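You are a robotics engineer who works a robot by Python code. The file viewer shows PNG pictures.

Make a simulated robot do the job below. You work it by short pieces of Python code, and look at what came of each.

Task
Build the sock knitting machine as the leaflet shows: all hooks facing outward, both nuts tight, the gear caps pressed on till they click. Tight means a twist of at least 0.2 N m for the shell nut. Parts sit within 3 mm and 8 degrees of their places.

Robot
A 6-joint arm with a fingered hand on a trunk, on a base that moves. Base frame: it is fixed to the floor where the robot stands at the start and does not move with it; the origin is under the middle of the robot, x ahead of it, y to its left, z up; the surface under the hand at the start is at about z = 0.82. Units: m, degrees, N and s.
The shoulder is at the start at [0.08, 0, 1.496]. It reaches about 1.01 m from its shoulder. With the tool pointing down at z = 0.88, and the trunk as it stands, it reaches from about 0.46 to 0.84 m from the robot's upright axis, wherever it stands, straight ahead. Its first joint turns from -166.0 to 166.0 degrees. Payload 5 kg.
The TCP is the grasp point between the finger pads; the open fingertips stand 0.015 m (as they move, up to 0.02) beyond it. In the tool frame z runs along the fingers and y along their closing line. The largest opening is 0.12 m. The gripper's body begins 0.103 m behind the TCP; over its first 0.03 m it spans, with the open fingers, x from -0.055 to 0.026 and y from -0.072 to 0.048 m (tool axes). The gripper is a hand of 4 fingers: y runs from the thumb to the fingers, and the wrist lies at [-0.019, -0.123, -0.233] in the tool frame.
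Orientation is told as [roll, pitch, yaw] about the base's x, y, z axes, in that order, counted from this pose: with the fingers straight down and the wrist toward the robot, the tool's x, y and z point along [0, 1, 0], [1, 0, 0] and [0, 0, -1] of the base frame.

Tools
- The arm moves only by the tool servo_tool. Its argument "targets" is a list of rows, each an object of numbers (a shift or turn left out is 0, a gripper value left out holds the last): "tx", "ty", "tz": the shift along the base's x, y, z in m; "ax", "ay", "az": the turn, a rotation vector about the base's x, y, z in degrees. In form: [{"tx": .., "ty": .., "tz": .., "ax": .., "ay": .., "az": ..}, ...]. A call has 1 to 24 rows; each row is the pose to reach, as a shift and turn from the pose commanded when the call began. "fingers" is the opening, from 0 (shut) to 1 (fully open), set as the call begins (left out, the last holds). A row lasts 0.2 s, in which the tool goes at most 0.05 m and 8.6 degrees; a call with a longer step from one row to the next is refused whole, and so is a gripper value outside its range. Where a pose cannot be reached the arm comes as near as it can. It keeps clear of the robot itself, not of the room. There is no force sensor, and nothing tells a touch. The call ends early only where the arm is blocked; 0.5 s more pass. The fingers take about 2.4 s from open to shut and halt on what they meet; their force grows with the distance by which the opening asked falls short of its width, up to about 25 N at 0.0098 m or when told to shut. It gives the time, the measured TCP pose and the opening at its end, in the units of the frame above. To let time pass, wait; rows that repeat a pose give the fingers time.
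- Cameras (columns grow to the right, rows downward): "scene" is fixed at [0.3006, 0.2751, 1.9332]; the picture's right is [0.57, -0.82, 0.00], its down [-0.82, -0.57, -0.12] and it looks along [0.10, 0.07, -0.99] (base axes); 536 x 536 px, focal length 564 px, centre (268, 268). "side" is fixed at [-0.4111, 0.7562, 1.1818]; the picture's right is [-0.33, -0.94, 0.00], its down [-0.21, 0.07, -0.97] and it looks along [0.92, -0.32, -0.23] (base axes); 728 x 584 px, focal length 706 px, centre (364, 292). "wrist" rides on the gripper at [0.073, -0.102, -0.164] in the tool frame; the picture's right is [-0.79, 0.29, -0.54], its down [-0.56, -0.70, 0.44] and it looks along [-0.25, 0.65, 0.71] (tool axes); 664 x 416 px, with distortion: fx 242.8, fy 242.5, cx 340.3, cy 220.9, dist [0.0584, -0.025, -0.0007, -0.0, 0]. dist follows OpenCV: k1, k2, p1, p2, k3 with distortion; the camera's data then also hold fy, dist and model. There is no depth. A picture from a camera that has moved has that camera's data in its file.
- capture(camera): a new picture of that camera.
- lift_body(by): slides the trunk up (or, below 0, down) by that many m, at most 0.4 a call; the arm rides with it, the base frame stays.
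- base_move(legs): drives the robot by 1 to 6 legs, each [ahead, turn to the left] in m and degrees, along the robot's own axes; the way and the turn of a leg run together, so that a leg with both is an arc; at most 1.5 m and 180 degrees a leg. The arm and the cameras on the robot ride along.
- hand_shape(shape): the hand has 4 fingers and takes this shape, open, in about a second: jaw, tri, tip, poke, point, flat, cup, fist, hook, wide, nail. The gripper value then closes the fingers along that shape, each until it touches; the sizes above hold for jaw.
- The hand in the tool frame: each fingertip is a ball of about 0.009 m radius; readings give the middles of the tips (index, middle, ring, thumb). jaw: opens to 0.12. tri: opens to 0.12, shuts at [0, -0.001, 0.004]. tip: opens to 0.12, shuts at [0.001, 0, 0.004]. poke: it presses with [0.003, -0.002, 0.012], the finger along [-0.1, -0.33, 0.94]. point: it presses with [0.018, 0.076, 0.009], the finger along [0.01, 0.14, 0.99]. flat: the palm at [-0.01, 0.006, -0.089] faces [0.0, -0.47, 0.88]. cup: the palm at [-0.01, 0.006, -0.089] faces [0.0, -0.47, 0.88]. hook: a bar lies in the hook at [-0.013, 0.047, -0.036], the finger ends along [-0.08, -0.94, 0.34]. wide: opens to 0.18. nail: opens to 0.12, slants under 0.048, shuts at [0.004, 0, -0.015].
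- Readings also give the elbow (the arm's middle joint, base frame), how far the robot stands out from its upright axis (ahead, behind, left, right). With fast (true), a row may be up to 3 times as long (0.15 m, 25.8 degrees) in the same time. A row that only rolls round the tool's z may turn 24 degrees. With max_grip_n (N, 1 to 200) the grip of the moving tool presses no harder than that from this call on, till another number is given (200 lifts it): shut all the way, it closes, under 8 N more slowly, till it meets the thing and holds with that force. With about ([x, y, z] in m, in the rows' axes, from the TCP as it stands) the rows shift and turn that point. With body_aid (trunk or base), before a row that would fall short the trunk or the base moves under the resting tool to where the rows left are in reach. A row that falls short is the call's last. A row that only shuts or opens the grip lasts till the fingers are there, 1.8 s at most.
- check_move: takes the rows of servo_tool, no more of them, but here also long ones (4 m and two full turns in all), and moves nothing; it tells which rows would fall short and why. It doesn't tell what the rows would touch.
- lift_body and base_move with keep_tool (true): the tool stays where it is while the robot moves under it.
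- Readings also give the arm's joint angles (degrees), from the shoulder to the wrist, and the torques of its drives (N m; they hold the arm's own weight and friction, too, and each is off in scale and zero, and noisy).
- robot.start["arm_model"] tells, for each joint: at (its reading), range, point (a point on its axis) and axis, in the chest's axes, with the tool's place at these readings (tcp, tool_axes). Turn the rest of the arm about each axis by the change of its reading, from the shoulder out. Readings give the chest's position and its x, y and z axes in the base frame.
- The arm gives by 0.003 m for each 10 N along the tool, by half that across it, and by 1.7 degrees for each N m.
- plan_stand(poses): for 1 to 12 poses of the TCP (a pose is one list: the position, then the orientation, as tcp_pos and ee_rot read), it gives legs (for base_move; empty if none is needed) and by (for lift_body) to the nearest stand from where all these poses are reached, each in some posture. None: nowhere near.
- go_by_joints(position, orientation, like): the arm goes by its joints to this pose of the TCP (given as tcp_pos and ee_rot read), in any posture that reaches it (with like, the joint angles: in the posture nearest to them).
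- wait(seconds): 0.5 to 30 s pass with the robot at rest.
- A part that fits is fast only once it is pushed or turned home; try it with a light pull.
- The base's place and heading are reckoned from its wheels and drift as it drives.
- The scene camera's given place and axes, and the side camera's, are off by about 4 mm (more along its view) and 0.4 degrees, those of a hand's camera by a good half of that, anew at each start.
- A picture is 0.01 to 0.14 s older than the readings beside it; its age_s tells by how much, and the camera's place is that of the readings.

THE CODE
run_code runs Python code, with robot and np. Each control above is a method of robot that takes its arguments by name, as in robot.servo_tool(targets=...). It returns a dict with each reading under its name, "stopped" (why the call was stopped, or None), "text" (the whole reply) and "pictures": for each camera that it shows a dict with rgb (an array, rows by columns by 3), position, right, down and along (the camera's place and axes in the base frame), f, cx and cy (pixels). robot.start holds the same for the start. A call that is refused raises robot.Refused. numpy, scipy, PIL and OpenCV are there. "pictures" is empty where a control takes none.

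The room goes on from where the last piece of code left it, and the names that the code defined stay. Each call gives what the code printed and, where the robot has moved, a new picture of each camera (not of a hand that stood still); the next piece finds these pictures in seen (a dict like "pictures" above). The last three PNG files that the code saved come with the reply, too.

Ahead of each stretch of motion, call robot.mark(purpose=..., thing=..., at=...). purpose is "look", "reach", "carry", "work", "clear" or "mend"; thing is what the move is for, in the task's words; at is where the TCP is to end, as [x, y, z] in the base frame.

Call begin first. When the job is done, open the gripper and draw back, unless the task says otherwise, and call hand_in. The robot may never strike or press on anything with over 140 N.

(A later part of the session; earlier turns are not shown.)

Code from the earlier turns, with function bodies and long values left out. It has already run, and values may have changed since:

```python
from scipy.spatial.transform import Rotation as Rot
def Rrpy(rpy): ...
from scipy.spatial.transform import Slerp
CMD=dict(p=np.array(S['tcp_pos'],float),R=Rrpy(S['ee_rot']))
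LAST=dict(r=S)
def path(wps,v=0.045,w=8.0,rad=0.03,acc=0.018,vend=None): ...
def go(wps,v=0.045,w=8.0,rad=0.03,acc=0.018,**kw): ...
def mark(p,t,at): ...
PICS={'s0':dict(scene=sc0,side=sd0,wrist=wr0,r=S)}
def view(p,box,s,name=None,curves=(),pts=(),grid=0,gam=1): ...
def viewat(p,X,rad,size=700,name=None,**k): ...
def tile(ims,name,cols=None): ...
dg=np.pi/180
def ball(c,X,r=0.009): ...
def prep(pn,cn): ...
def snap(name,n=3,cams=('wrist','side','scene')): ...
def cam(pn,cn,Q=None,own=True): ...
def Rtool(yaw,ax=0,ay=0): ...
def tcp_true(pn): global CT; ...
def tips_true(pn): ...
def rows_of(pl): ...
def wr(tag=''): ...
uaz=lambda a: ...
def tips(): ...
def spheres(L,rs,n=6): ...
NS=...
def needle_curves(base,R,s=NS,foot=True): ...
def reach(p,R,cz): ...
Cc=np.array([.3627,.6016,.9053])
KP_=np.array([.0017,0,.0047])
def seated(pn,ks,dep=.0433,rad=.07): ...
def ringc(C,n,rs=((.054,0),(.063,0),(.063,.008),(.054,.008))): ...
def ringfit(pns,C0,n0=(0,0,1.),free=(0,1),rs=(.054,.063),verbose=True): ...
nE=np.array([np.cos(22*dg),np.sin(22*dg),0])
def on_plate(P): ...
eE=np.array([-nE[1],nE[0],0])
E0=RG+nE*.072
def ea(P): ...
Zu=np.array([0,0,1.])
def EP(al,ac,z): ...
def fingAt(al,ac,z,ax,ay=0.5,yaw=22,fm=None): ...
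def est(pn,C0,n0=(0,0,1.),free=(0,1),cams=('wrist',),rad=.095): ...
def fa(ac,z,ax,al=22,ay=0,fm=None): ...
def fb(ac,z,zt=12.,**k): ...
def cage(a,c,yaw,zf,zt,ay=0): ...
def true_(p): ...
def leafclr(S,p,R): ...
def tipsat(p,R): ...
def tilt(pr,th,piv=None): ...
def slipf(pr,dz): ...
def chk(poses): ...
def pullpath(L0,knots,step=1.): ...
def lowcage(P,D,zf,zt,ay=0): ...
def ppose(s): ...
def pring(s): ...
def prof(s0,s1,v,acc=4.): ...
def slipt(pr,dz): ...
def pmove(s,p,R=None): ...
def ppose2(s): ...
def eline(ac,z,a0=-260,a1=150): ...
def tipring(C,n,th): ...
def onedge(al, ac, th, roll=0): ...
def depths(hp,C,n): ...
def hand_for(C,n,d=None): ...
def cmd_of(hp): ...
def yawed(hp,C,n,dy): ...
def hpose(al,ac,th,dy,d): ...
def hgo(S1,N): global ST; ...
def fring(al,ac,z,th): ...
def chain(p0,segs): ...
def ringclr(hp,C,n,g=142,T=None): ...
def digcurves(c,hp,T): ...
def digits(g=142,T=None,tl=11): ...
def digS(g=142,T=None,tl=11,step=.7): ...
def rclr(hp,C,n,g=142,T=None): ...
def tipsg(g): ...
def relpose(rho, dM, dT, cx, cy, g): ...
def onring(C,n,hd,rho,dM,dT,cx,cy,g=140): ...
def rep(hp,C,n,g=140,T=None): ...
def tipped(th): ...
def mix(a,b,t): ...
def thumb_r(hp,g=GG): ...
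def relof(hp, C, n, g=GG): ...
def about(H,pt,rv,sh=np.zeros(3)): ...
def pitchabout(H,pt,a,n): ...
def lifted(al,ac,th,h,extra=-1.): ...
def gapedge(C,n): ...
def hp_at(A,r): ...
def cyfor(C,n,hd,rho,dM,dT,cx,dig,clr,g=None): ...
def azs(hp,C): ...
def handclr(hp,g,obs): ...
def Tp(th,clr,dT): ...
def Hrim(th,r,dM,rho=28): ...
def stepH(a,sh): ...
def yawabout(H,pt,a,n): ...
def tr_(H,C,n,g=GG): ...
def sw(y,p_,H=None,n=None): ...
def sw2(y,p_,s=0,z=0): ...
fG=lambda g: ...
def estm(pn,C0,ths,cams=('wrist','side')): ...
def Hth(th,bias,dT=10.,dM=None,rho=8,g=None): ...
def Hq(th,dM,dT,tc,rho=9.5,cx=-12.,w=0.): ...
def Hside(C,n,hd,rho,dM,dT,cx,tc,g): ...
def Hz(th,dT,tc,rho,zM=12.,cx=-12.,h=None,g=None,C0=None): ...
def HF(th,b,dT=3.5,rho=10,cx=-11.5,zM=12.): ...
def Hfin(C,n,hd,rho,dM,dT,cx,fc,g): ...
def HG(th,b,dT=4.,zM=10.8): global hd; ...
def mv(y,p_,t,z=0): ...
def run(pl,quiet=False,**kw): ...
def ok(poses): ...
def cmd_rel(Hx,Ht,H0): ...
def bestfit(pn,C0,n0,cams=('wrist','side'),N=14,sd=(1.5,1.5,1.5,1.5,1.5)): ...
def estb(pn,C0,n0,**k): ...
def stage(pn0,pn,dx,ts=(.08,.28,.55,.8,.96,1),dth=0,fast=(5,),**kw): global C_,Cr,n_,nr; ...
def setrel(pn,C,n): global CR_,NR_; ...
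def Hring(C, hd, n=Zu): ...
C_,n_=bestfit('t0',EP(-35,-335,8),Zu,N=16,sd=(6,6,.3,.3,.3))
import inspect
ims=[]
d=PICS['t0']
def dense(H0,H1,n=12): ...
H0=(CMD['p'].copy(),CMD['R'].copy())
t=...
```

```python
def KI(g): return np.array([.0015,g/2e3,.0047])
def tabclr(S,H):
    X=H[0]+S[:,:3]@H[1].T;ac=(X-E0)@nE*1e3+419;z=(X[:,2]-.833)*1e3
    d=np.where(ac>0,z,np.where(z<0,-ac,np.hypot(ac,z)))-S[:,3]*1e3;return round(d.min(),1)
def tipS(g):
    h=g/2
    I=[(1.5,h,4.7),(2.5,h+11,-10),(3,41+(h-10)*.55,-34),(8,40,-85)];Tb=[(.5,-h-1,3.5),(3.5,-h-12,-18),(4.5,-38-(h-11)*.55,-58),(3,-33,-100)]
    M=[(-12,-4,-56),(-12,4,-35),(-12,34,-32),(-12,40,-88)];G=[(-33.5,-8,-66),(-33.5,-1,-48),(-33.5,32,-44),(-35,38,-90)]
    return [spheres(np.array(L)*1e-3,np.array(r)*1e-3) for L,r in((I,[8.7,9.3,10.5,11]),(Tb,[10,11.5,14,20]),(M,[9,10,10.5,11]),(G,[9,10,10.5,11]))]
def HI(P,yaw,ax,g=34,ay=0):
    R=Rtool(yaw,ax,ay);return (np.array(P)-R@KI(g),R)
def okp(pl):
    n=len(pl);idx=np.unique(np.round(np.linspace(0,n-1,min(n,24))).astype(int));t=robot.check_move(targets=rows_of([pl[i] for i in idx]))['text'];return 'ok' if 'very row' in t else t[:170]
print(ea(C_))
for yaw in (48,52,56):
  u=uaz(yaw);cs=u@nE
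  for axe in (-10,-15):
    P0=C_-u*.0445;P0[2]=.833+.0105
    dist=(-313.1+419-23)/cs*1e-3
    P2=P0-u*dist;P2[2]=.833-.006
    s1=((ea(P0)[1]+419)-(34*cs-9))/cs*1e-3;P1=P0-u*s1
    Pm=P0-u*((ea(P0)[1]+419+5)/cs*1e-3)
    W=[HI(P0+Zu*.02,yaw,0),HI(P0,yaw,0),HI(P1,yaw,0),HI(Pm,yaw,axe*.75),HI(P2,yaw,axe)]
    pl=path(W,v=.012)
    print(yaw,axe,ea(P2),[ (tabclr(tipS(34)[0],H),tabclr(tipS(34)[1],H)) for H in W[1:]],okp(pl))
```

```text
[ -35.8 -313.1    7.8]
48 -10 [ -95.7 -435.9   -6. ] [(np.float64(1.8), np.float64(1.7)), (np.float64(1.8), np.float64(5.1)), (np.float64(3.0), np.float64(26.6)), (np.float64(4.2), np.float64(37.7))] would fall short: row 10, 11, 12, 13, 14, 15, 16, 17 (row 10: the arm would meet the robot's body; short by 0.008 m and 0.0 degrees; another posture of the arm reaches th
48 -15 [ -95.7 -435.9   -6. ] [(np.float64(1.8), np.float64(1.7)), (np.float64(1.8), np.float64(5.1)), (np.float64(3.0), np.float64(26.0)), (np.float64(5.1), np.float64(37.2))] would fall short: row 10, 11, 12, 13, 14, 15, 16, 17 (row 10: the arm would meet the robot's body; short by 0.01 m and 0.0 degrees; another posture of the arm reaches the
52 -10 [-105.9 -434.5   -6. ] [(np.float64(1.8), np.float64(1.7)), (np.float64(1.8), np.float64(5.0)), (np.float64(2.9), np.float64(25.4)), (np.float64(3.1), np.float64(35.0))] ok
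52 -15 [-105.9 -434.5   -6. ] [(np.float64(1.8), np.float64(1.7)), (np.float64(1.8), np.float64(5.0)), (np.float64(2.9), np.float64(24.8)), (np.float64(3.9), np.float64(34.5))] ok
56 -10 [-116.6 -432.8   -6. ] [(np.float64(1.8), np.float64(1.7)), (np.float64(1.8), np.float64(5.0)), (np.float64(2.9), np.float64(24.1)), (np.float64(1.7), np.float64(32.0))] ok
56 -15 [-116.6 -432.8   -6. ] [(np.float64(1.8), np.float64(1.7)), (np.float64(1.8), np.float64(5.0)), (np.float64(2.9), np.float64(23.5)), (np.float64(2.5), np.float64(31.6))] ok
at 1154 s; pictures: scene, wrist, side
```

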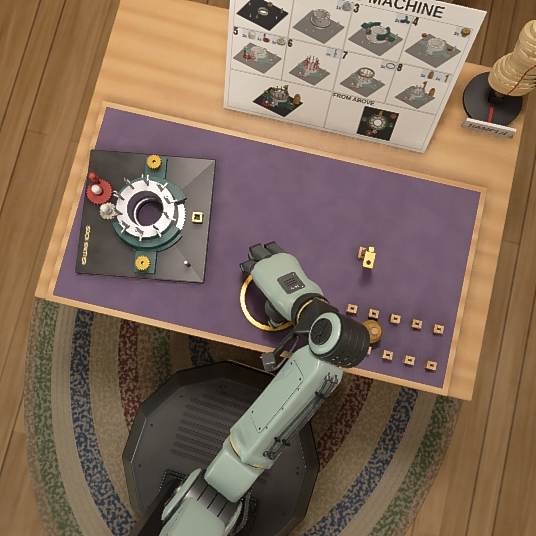

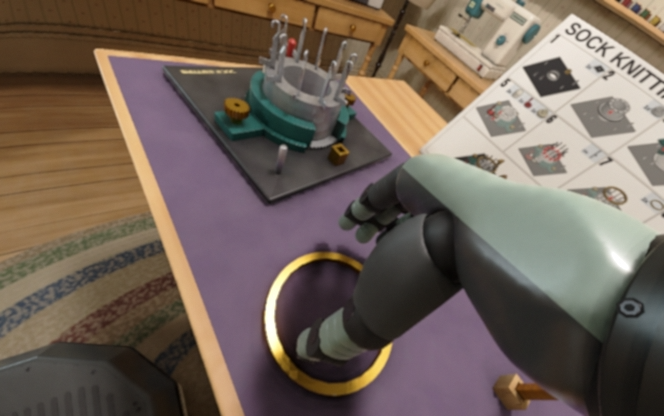

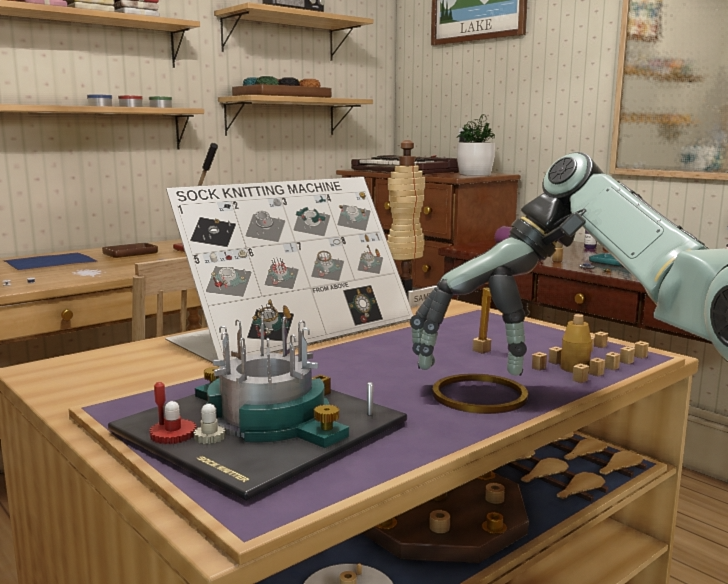

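```python
KB=np.array([.0015,0,-.007])
def HB(P,yaw,ax=-15,ay=0):
    R=Rtool(yaw,ax,ay);return (np.array(P)-R@KB,R)
yw=53.5;u=uaz(yw);cs=u@nE
Ce=C_-u*((-313.1+419-23)/cs*1e-3);Fp=Ce+u*.0626;Fp[2]=.833
arc=[HB(Fp-u*.121*np.cos(a*dg)+Zu*(.121*np.sin(a*dg)+.004),yw) for a in np.arange(0,86,5)]
pre=dense(H0,HI(EP(-62,-349,12),yw,0),3)+dense(HI(EP(-62,-349,12),yw,0),arc[0],4)
print(okp(pre+arc[1:]))
uX=uaz(48.1);vX=uaz(138.1)
def lid(al,zh=.929,uh=.0488):
    Hg=Cc+uX*uh;Hg[2]=zh;e=-uX*np.cos(al*dg)+Zu*np.sin(al*dg);n=uX*np.sin(al*dg)+Zu*np.cos(al*dg)
    return Hg+e*.1123+n*.004,Hg+e*.054+n*.008,n
top=lid(90)[0]+uX*.010;top[2]=1.085
for ax in (-15,-20):
    W=dense(H0,HB(arc[-1][0]+Zu*.05,yw,ax),3)+dense(HB(arc[-1][0]+Zu*.05,yw,ax),HB(top,48.1,ax),8)+[HB(lid(a)[0],48.1,ax) for a in np.arange(90,-1,-7.5)]
    print(ax,okp(W),[np.round(reach(p,R,1.431)[0]) for p,R in W[3:]])
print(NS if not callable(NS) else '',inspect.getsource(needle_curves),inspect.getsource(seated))
```

```text
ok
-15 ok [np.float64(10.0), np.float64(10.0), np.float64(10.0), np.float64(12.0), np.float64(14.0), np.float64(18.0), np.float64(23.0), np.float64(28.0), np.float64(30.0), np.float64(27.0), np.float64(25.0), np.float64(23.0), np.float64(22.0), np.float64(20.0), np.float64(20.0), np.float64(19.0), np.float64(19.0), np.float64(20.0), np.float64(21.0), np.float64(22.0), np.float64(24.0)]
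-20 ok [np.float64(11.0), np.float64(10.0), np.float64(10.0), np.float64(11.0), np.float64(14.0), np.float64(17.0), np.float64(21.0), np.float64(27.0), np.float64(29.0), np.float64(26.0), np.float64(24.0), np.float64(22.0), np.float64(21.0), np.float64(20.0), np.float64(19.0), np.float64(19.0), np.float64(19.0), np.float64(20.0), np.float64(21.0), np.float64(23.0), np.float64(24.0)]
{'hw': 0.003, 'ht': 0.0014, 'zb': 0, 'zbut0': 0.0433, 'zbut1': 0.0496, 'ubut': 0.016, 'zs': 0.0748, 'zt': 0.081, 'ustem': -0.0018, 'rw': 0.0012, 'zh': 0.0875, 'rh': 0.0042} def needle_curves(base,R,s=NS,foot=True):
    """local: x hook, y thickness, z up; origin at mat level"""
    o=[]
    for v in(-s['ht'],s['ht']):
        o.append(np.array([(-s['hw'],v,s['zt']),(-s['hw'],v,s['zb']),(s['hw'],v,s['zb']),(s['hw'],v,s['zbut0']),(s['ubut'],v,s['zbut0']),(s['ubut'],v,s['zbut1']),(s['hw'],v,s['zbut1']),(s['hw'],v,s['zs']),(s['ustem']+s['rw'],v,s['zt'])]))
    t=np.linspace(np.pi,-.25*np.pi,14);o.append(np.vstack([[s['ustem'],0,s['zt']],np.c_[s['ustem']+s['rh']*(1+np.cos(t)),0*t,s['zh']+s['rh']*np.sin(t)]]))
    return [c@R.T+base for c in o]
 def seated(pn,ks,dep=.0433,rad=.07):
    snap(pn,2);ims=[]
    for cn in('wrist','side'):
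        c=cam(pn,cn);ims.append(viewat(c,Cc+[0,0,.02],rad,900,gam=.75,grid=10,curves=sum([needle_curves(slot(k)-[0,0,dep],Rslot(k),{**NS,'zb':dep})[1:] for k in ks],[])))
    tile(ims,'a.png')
at 1154 s; pictures: scene, wrist, side
```

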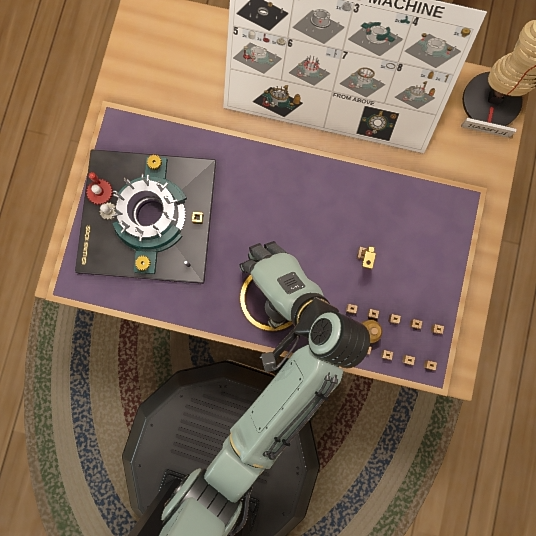

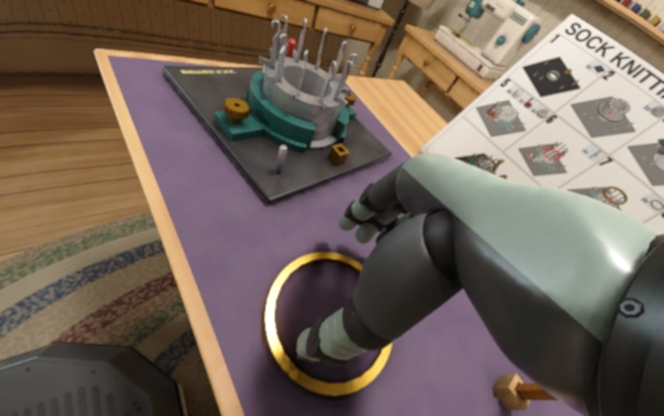

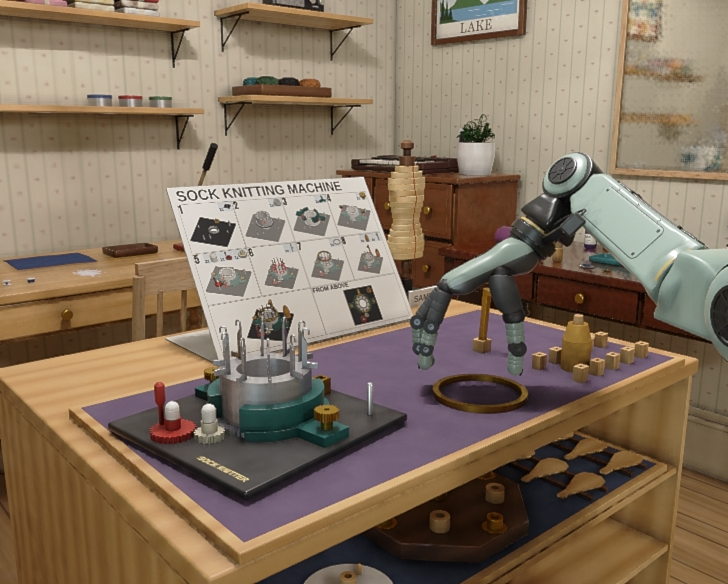

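```python
P0=C_-u*.042;P0[2]=.833+.0105
mark('mend','brass ring',HI(P0,yw,0)[0])
LAST['r']=robot.hand_shape(shape='tip')
Hh=cmd_of(HI(P0+Zu*.011,yw,0))
go([(Hh[0]+Zu*.012,Hh[1]),Hh],v=.010,w=3,fingers=.15,max_grip_n=14)
tips();snap('p0',3);prep('p0','wrist')
def ov(pn,C,n,g=None,ctr=None,rad=.06,size=900,name='a.png',extra=()):
    T=tips_true(pn);H=tcp_true(pn);ctr=(T[0]+T[3])/2 if ctr is None else ctr
    edge=[np.array([EP(a,-419,0) for a in np.linspace(-200,50,30)])]
    tile([viewat(cam(pn,cn),ctr,rad,size,gam=.75,grid=10,curves=ringc(C,n)+edge+list(extra)+[ball(cam(pn,cn),T[0],.0087),ball(cam(pn,cn),T[3],.01)]) for cn in('wrist','side')],name)
    print('index',ea(T[0]),'thumb',ea(T[3]),'r',np.round([np.linalg.norm(np.cross(t-C,n))*1e3 for t in T[[0,3]]],1),'h',np.round([(t-C)@n*1e3 for t in T[[0,3]]],1))
ov('p0',C_,Zu,rad=.07)
```

```text
t 1157.4 tcp [0.336, 0.2693, 0.86] [-0.3, -0.2, 53.3] err mm [1.6 0.6 0.2] deg [-0.02 -0.36 -0.2 ] w 0.0196 stop None
   q [27.8, -12.6, 0.0, 120.4, 32.8, -89.2, -58.9] tq [-1.01, 5.84, 0.99, 10.56, 1.14, 0.52, 0.17] chest [-0.0792, 0.1863, 1.4311]
t 1157.4 gap 36.8 w 0.0196 [[1.8, 16.5, 5.4], [-0.2, -20.2, 3.2]]
index [ -56.4 -346.7   20.9] thumb [ -77.3 -377.    22.9] r [39.5 76.2] h [13.1 15.1]
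at 1157 s; pictures: scene, wrist, side, a.png
```

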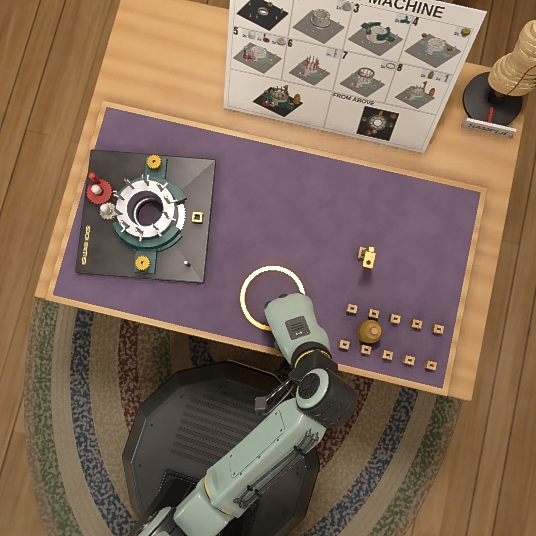

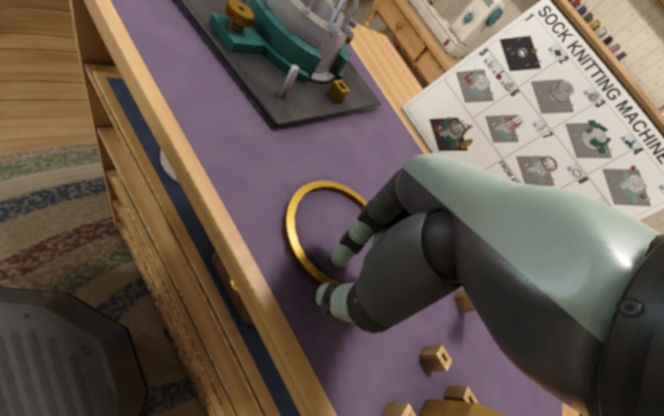

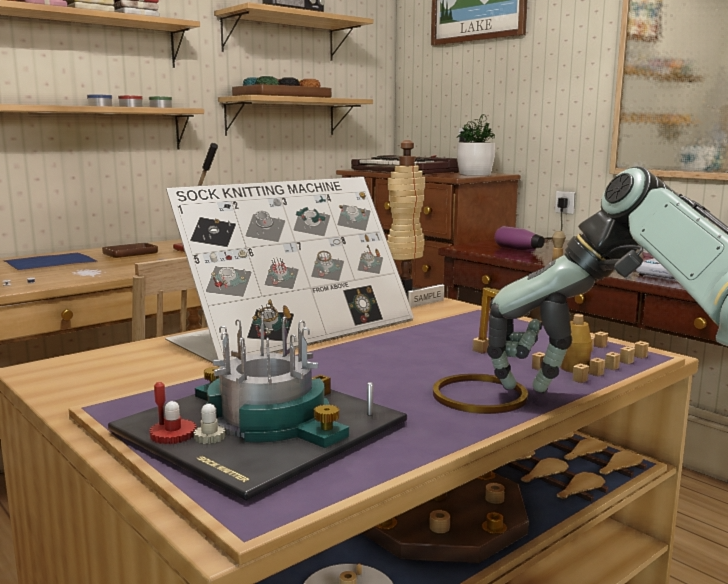

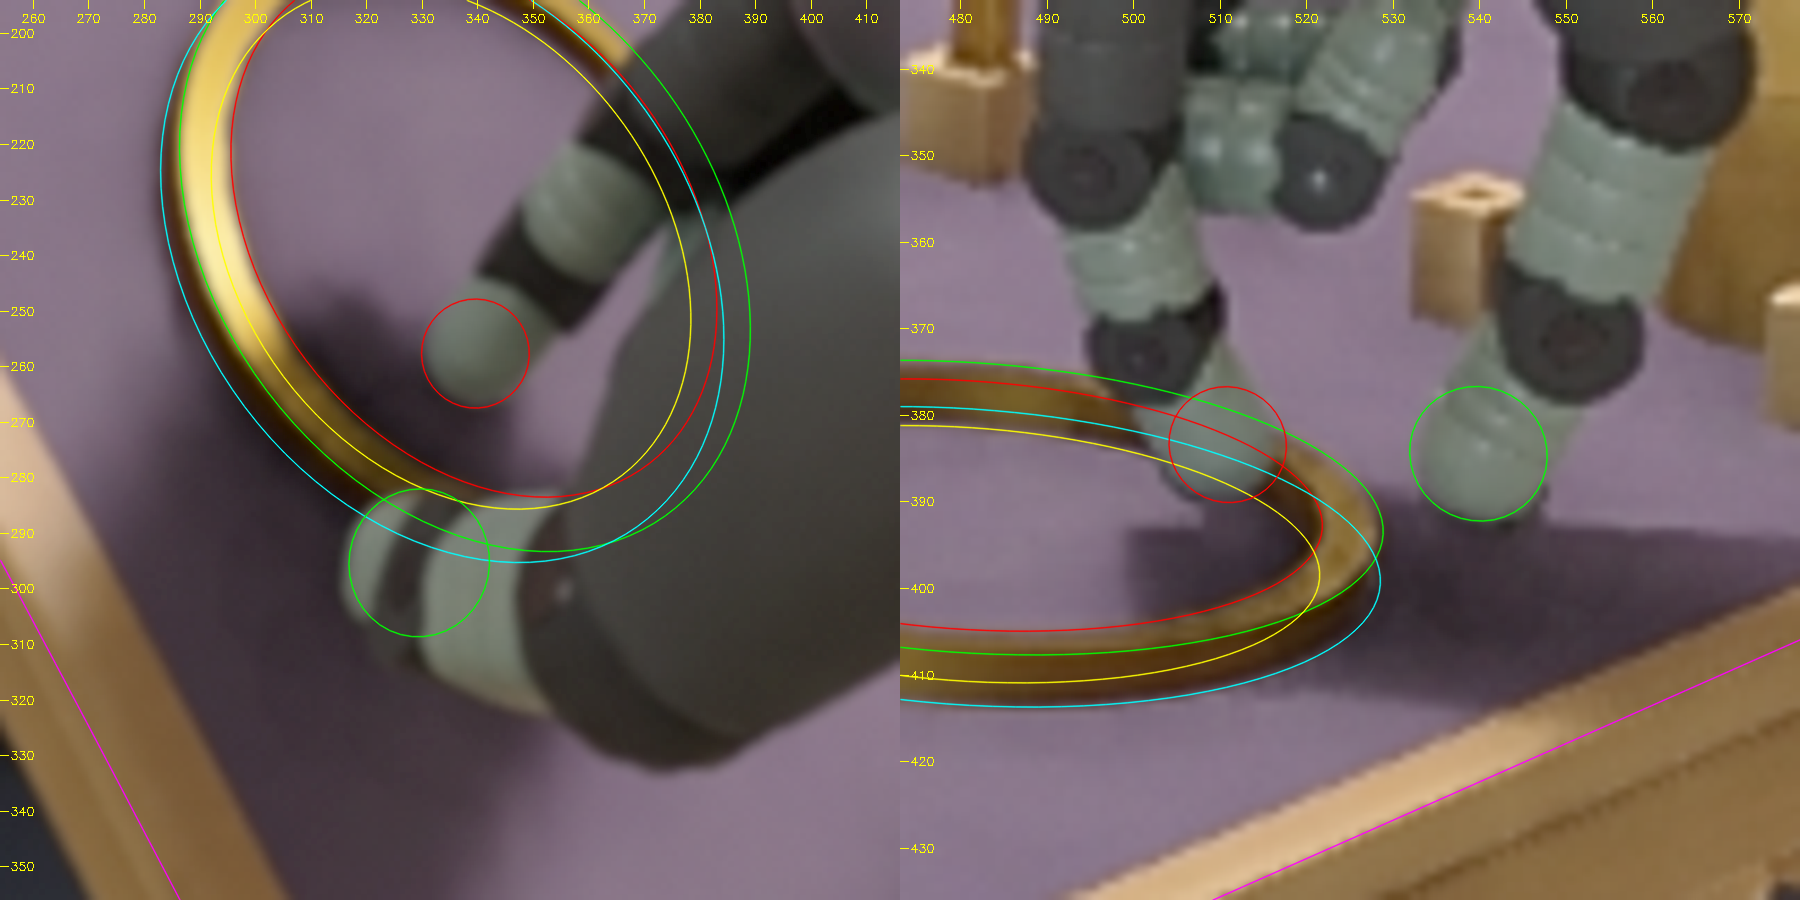

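```python
KIx=np.array([.0018,.0165,.0054])
dI=tips_true('p0')[0]-(CMD['p']+CMD['R']@KIx);print('true-cmd',np.round(dI*1e3,1))
dI=(dI+(true_(CMD['p'])-CMD['p']))/2
def HIc(P,yaw,ax,ay=0):
    R=Rtool(yaw,ax,ay);return (np.array(P)-dI-R@KIx,R)
P0=C_-u*.0435;P0[2]=.833+.011
def onl(ac,z):
    P=P0-u*((ea(P0)[1]-ac)/cs*1e-3);P[2]=.833+z*1e-3;return P
W=[HIc(P0,yw,0),HIc(onl(-394,11),yw,0),HIc(onl(-421,10.5),yw,-11)]
W[0]=W[0]+(.004,)
pl=path(W,v=.008,w=2.5,rad=.004,acc=.003);print(len(pl),okp(pl),min(tabclr(tipS(36)[1],(p+dI,R)) for p,R in pl),min(tabclr(tipS(34)[0],(p+dI,R)) for p,R in pl))
mark('mend','brass ring',W[-1][0])
run(pl);wr()
C1=onl(-421,8)+u*.0458
snap('p1',3);prep('p1','wrist');C1,n1=est('p1',C1,Zu,free=(0,1),cams=('wrist','side'));print(ea(C1));ov('p1',C1,n1,rad=.07)
```

```text
true-cmd [ 1.6 -0.3 -0.5]
16 ok 2.9 2.6
t 1161.1 tcp [0.285, 0.1986, 0.8456] [-0.1, -11.2, 53.5] err mm [ 1.9 -0.6 -0.6] deg [ 0.1  -0.2  -0.02] w 0.0188 stop None
   q [54.7, -17.4, 0.0, 117.1, 48.6, -96.8, -83.3] tq [-0.66, 2.89, 0.86, 9.59, 1.39, 0.0, 0.17] chest [-0.0791, 0.1865, 1.4311]
 t 1161.1 yaw 54 F [ 0.6 -0.   1. ] Tz -0.18 w 0.0188 [[2.4, 16.7, 3.8], [-0.2, -19.3, 3.9]] err [-1.9  0.5  0.7]
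ring 109 [4.44 2.91 0.   0.   0.  ] wider -0.64 med 0.14
C [0.3242 0.2525 0.841 ] [ -77.  -376.8    8. ] tilt(al,ac) [0. 0.] 
 tips r [50.6 83.4 95.4 85.9] over underside [12.1 65.5 75.2  5. ] 
 [[-101.9, -420.8, 12.1], [-130.9, -440.4, 65.5], [-152.2, -435.5, 75.2], [-122.5, -449.6, 5.0]]
[[2.4, 16.7, 3.8], [-12.2, -4.2, -54.7], [-33.0, -9.1, -65.5], [-0.2, -19.3, 3.9]]
 t 1161.1 yaw 54 F [ 0.6 -0.   1. ] Tz -0.18 w 0.0188 [[2.4, 16.7, 3.8], [-0.2, -19.3, 3.9]] err [-1.9  0.5  0.7]
[ -77.  -376.8    8. ]
index [-101.9 -420.8   12.1] thumb [-122.5 -449.6    5. ] r [50.6 85.9] h [ 4.1 -3. ]
at 1161 s; pictures: scene, wrist, side, a.png
```

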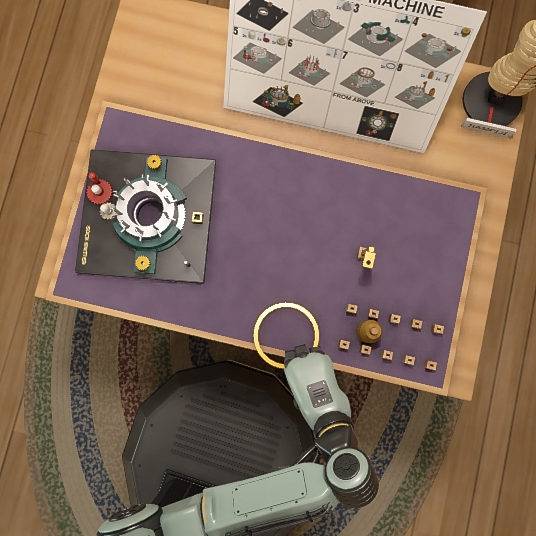

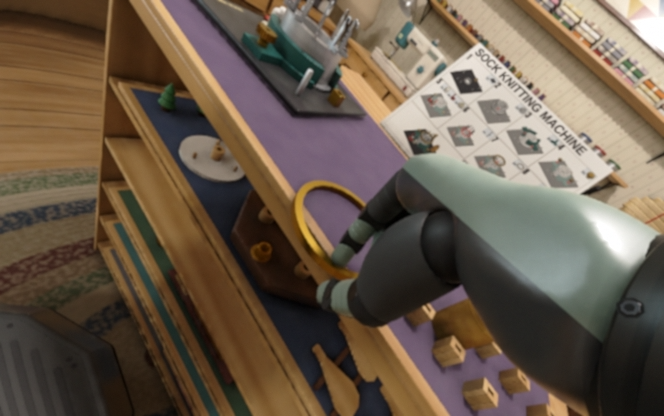

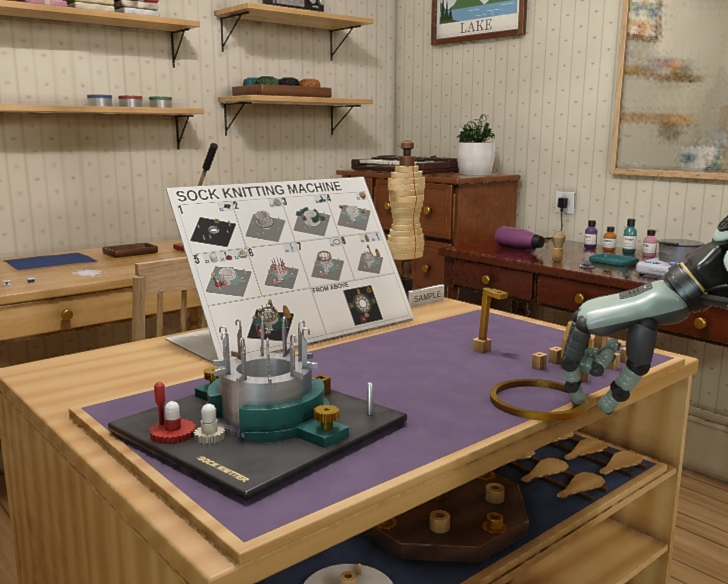

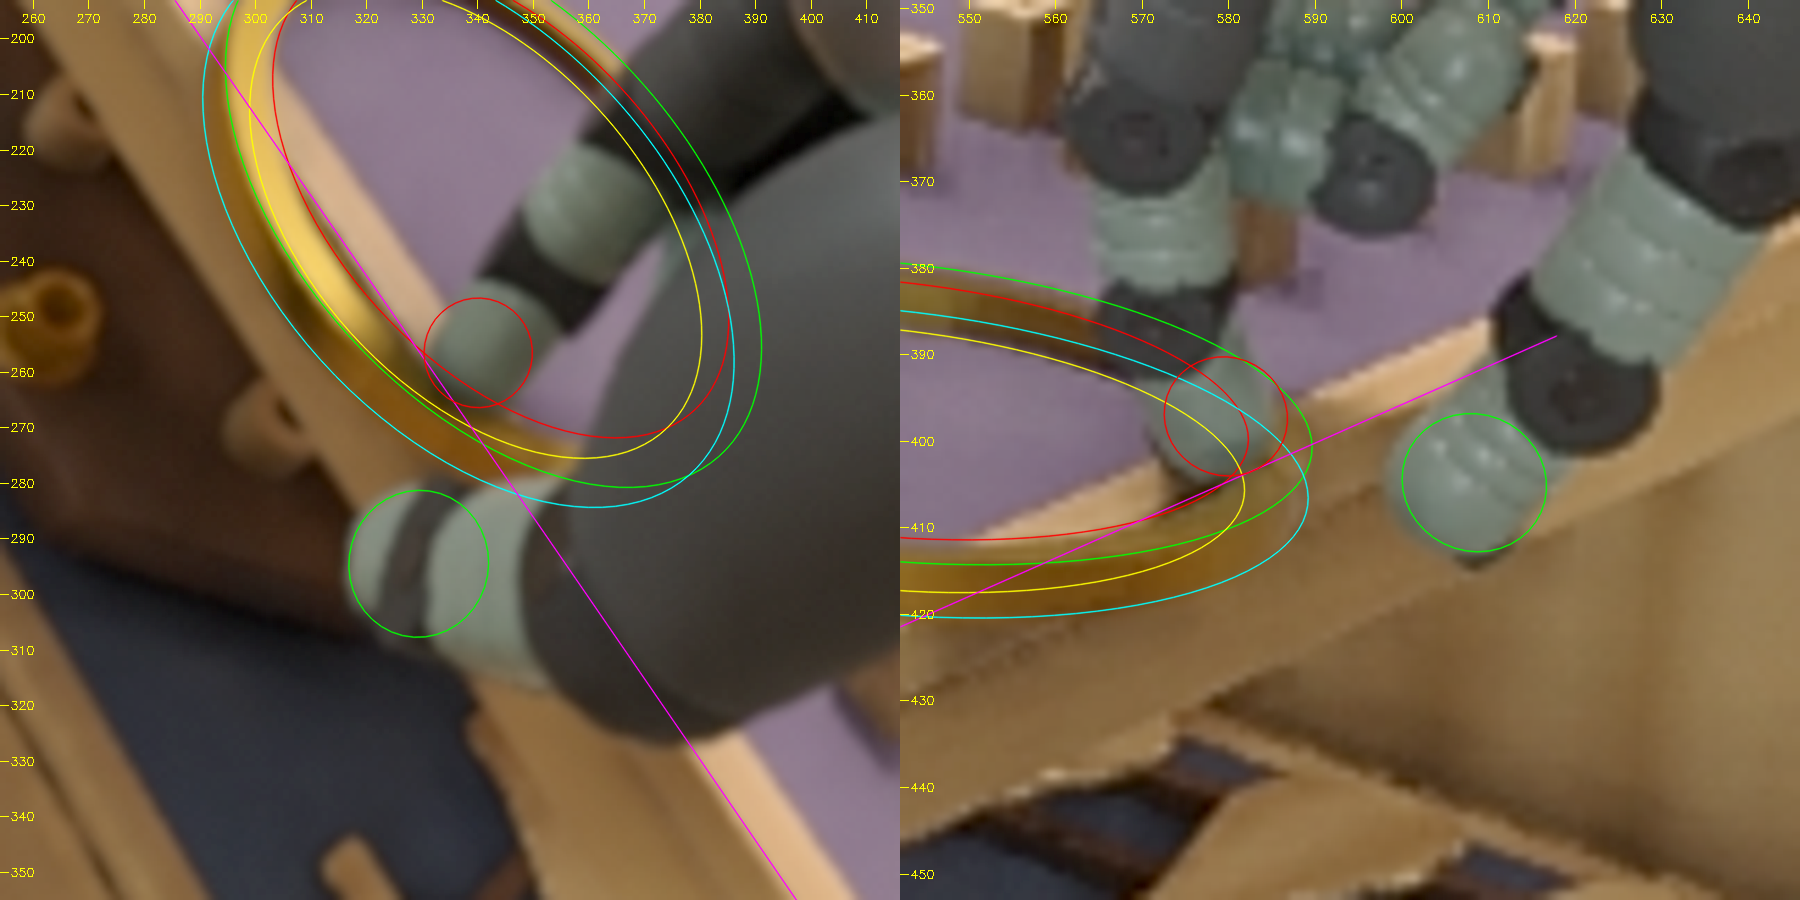

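```python
Cw,_=ringfit([('p1','wrist')],C1,Zu,(0,1,2));Cw,_=ringfit([('p1','wrist')],Cw,Zu,(0,1,2));print('wrist',ea(Cw))
Cs,_=ringfit([('p1','side')],C1,Zu,(0,1));Cs,_=ringfit([('p1','side')],Cs,Zu,(0,1));print('side',ea(Cs))
try:
    Cn,_=ringfit([('p1','scene')],C1,Zu,(0,1));Cn,_=ringfit([('p1','scene')],Cn,Zu,(0,1));print('scene',ea(Cn))
except Exception as e: print(e)
edge=[np.array([EP(a,ac,z) for a in np.linspace(-260,120,40)]) for ac,z in((-419,0),(-409,0),(-419,-13))]
tile([view(cam('p1','wrist'),(200,100,460,400),3.2,curves=edge+ringc(Cw,Zu)[:2],gam=.8,grid=20),view(cam('p1','side'),(440,340,680,480),4.5,curves=edge+ringc(Cs,Zu)[:2],gam=.8,grid=20)],'a.png')
tile([view(cam('p1','scene'),(220,290,360,400),9,curves=edge[:2]+ringc(Cs,Zu)[:2],gam=.8,grid=20)],'b.png')
```

```text
ring 37 [-1.27 -1.89  1.47  0.    0.  ] wider -0.42 med 0.04
ring 37 [-0.15 -0.18  0.13  0.    0.  ] wider -0.42 med 0.04
wrist [ -78.4 -378.9    9.6]
ring 71 [-0.33  0.4   0.    0.    0.  ] wider -0.66 med 0.1
ring 71 [-0.  0.  0.  0.  0.] wider -0.66 med 0.1
side [ -76.5 -377.     8. ]
ring 42 [0.38 0.09 0.   0.   0.  ] wider 0.39 med 0.16
ring 42 [0. 0. 0. 0. 0.] wider 0.39 med 0.16
scene [ -77.  -376.4    8. ]
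at 1161 s; pictures: b.png
```

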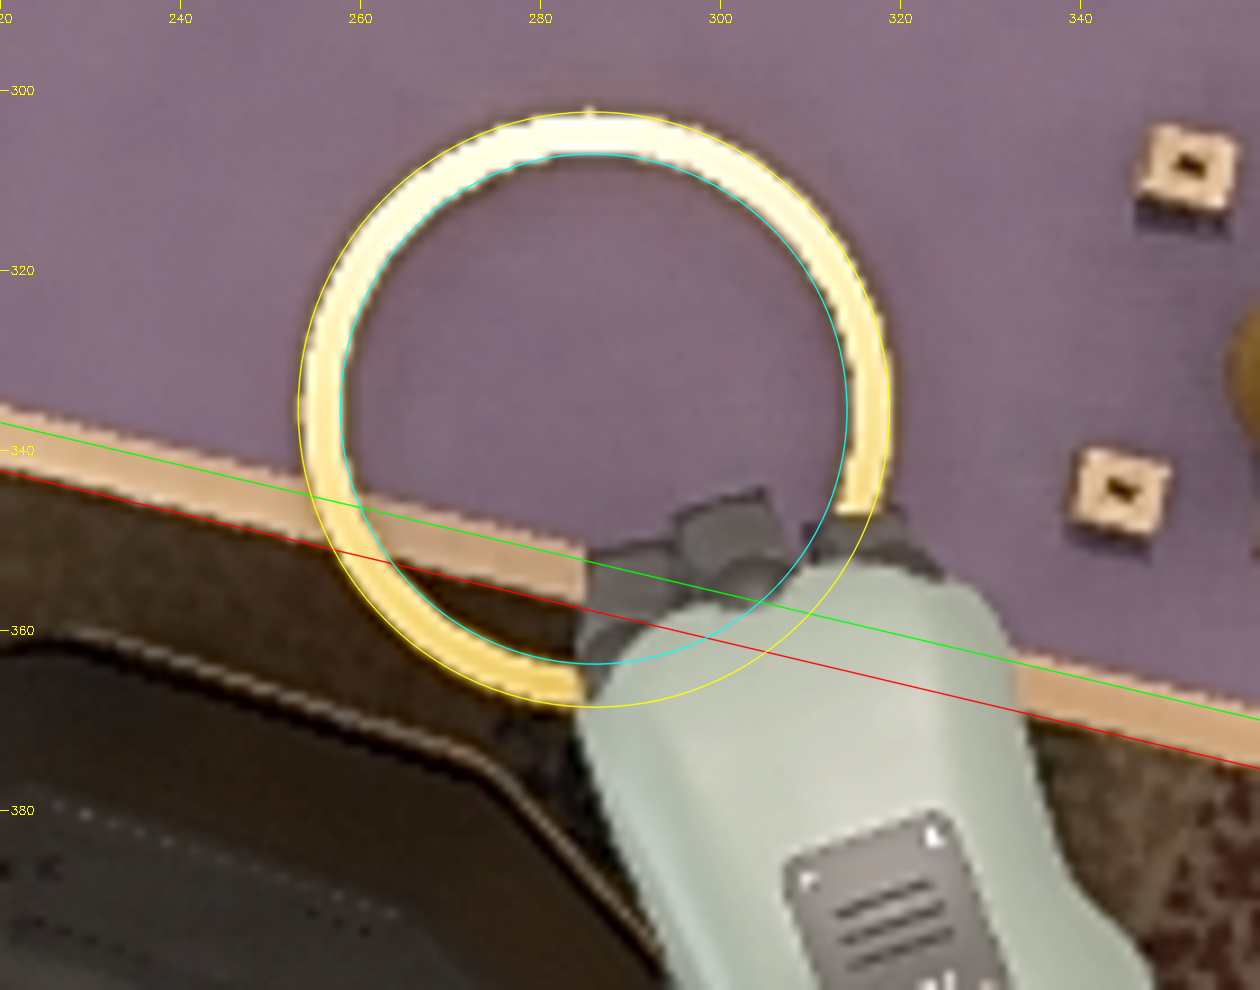

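```python
PI=EP(-100.3,-418.6,10.7);dI=PI-(CMD['p']+CMD['R']@KIx);print(np.round(dI*1e3,1))
def onl(ac,z):
    P=PI-u*((-418.6-ac)/cs*1e-3);P[2]=.833+z*1e-3;return P
W=[HIc(onl(-427.5,7.5),yw,-13),HIc(onl(-434.5,1),yw,-15),HIc(onl(-437.3,-8),yw,-15)]
pl=path(W,v=.004,w=2.5,rad=.004,acc=.002);print(len(pl),okp(pl),[tabclr(tipS(33)[0],(p+dI,R)) for p,R in pl])
mark('mend','brass ring',W[-1][0])
run(pl);wr()
C2=onl(-434.5,8)+u*.0465
snap('p2',3);prep('p2','wrist')
def three(pn,C,n=Zu,free=(0,1)):
    o={}
    for cn,fr in(('wrist',tuple(sorted(set(free)|{2}))),('side',free),('scene',free)):
        try:
            c,m=ringfit([(pn,cn)],C,n,fr,verbose=False);c,m=ringfit([(pn,cn)],c,m,fr);o[cn]=(c,m);print(cn,ea(c),np.round([m@eE/dg,m@nE/dg],1))
        except Exception as e: print(cn,e)
    return o
o3=three('p2',C2);ov('p2',o3['side'][0],Zu,rad=.06)
```

```text
[ 2.3  1.  -0.3]
8 ok [np.float64(1.9), np.float64(2.1), np.float64(2.9), np.float64(4.0), np.float64(5.6), np.float64(6.4), np.float64(6.4), np.float64(6.2)]
t 1163.2 tcp [0.2715, 0.1808, 0.8268] [0.2, -15.0, 53.4] err mm [ 1.5 -0.7  0.5] deg [ 0.12  0.16 -0.05] w 0.0157 stop None
   q [62.6, -16.9, 0.0, 111.7, 52.3, -99.8, -91.5] tq [-0.34, 3.46, 0.9, 10.01, 1.41, -0.16, 0.28] chest [-0.0791, 0.1864, 1.4311]
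 t 1163.2 yaw 53 F [ 0.9 -1.1 -1.4] Tz -0.41 w 0.0157 [[0.7, 17.1, 4.9], [-0.2, -19.3, 3.9]] err [-1.6  0.4 -0.4]
ring 26 [ 1.21  1.57 -0.78  0.    0.  ] wider -0.31 med 0.02
wrist [ -89.  -397.     9.8] [0. 0.]
ring 70 [-0.02 -0.    0.    0.    0.  ] wider -0.64 med 0.13
side [ -86.2 -394.9    8. ] [0. 0.]
ring 66 [-0. -0.  0.  0.  0.] wider 0.38 med 0.13
scene [ -86.7 -394.7    8. ] [0. 0.]
index [-114.3 -436.9   -6.5] thumb [-133.5 -466.7  -15. ] r [50.6 86. ] h [-14.5 -23. ]
at 1163 s; pictures: scene, wrist, side, a.png
```

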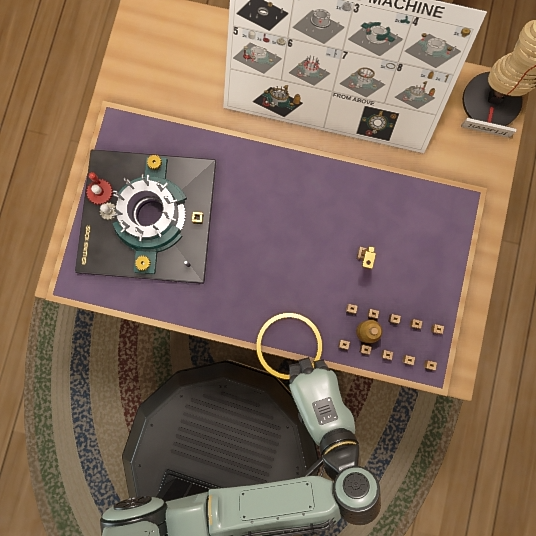

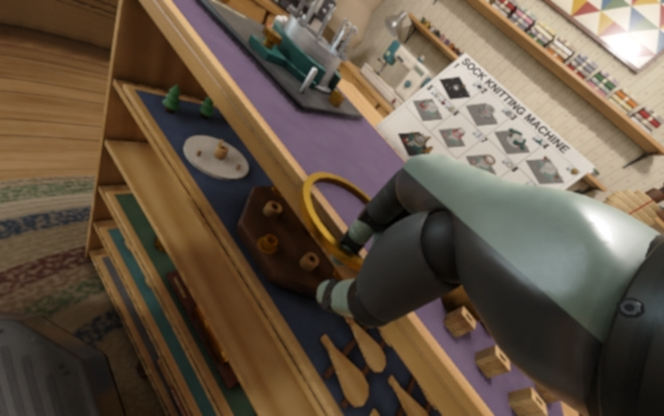

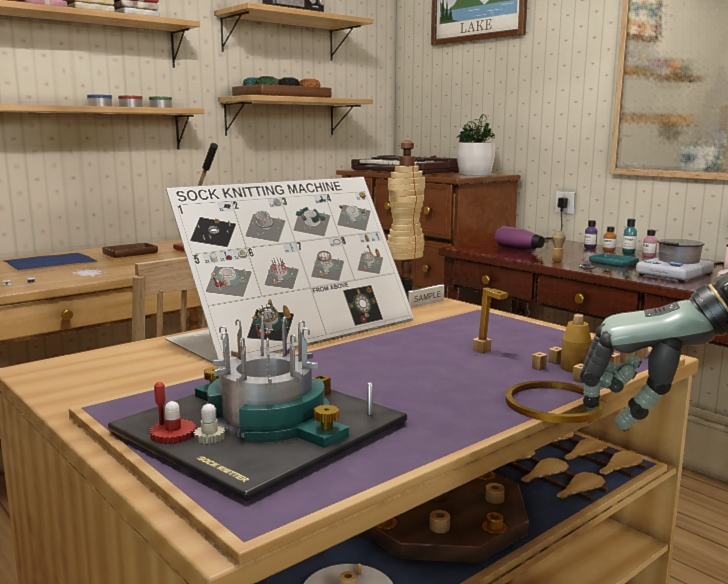

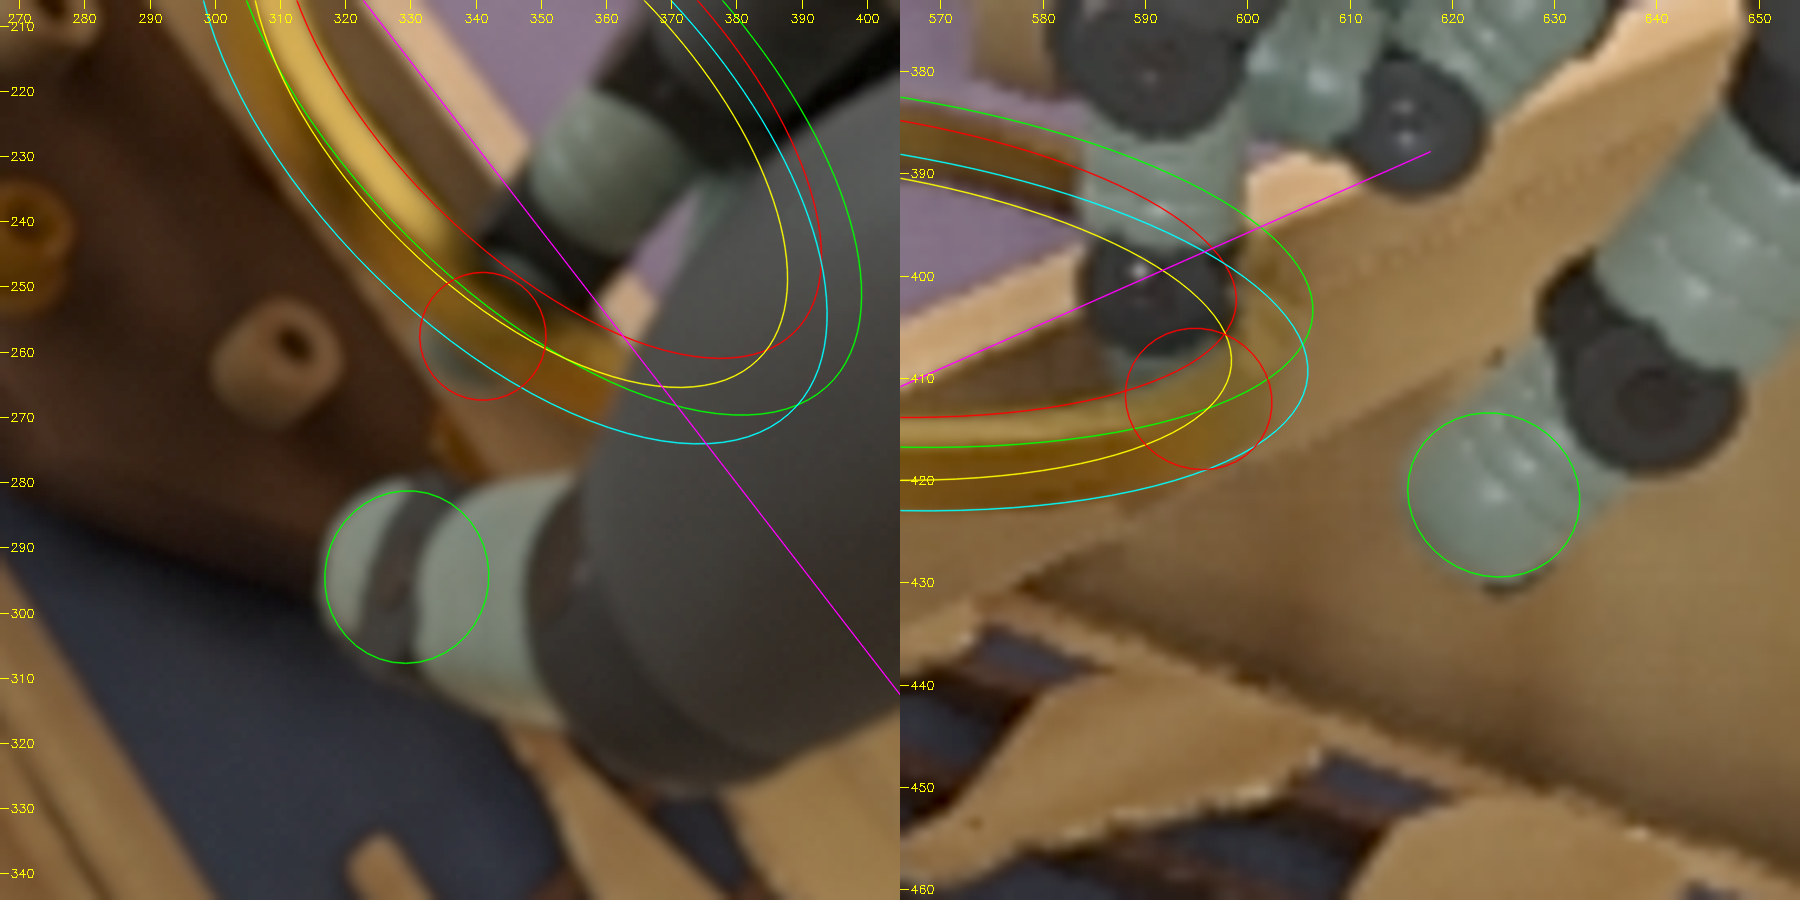

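```python
mark('mend','brass ring',CMD['p'])
p_=CMD['p'].copy();R_=CMD['R'].copy()
run([(p_+u*.0008,R_),(p_+u*.0018,R_),(p_+u*.0025,R_),(p_+u*.0025,R_)],fingers=0,max_grip_n=20);tips();wr()
snap('p3',3);prep('p3','wrist')
o3=three('p3',o3['side'][0]-u*.004,Zu,free=(0,1,2,3,4));ov('p3',*o3['side'],rad=.06)
print(np.round(np.array(LAST['r']['fingertips'])*1e3,1))
```

```text
t 1165.5 tcp [0.2725, 0.1833, 0.8255] [0.2, -15.0, 53.4] err mm [ 1.  -0.2 -0.8] deg [ 0.12  0.16 -0.05] w 0.0018 stop None
   q [62.3, -17.1, 0.0, 111.6, 52.3, -99.4, -91.5] tq [-0.49, 3.55, 0.71, 10.02, 2.02, -0.19, 0.21] chest [-0.0791, 0.1862, 1.4311]
t 1165.5 gap 10.8 w 0.0018 [[3.0, 10.0, 3.8], [-1.0, 0.1, 2.0]]
 t 1165.5 yaw 53 F [ 0.5  0.8 -1.8] Tz -0.27 w 0.0018 [[3.0, 10.0, 3.8], [-1.0, 0.1, 2.0]] err [-0.9  0.2  0.8]
ring 24 [-7.8  -8.8   4.52  1.03  0.4 ] wider 0.0 med 0.02
wrist [ -90.4 -405.9   10. ] [-0.9 -0.1]
ring 79 [-0.3   0.2   0.15 -0.01  0.02] wider -0.37 med 0.11
side [ -89.7 -396.2    8.7] [1.5 1.6]
ring 32 [ 0.35  0.27  0.76 -0.09  1.32] wider -0.23 med 0.14
scene [ -88.  -397.6   45.9] [-14.8  -6.5]
index [-113.  -444.6   -9.4] thumb [-121.7 -451.   -10.3] r [53.1 62.8] h [-20.1 -21.3]
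[[  3.   10.    3.8]
 [-10.8  -3.1 -68.3]
 [-32.6  -5.9 -77.4]
 [ -1.    0.1   2. ]]
at 1166 s; pictures: scene, wrist, side, a.png
```

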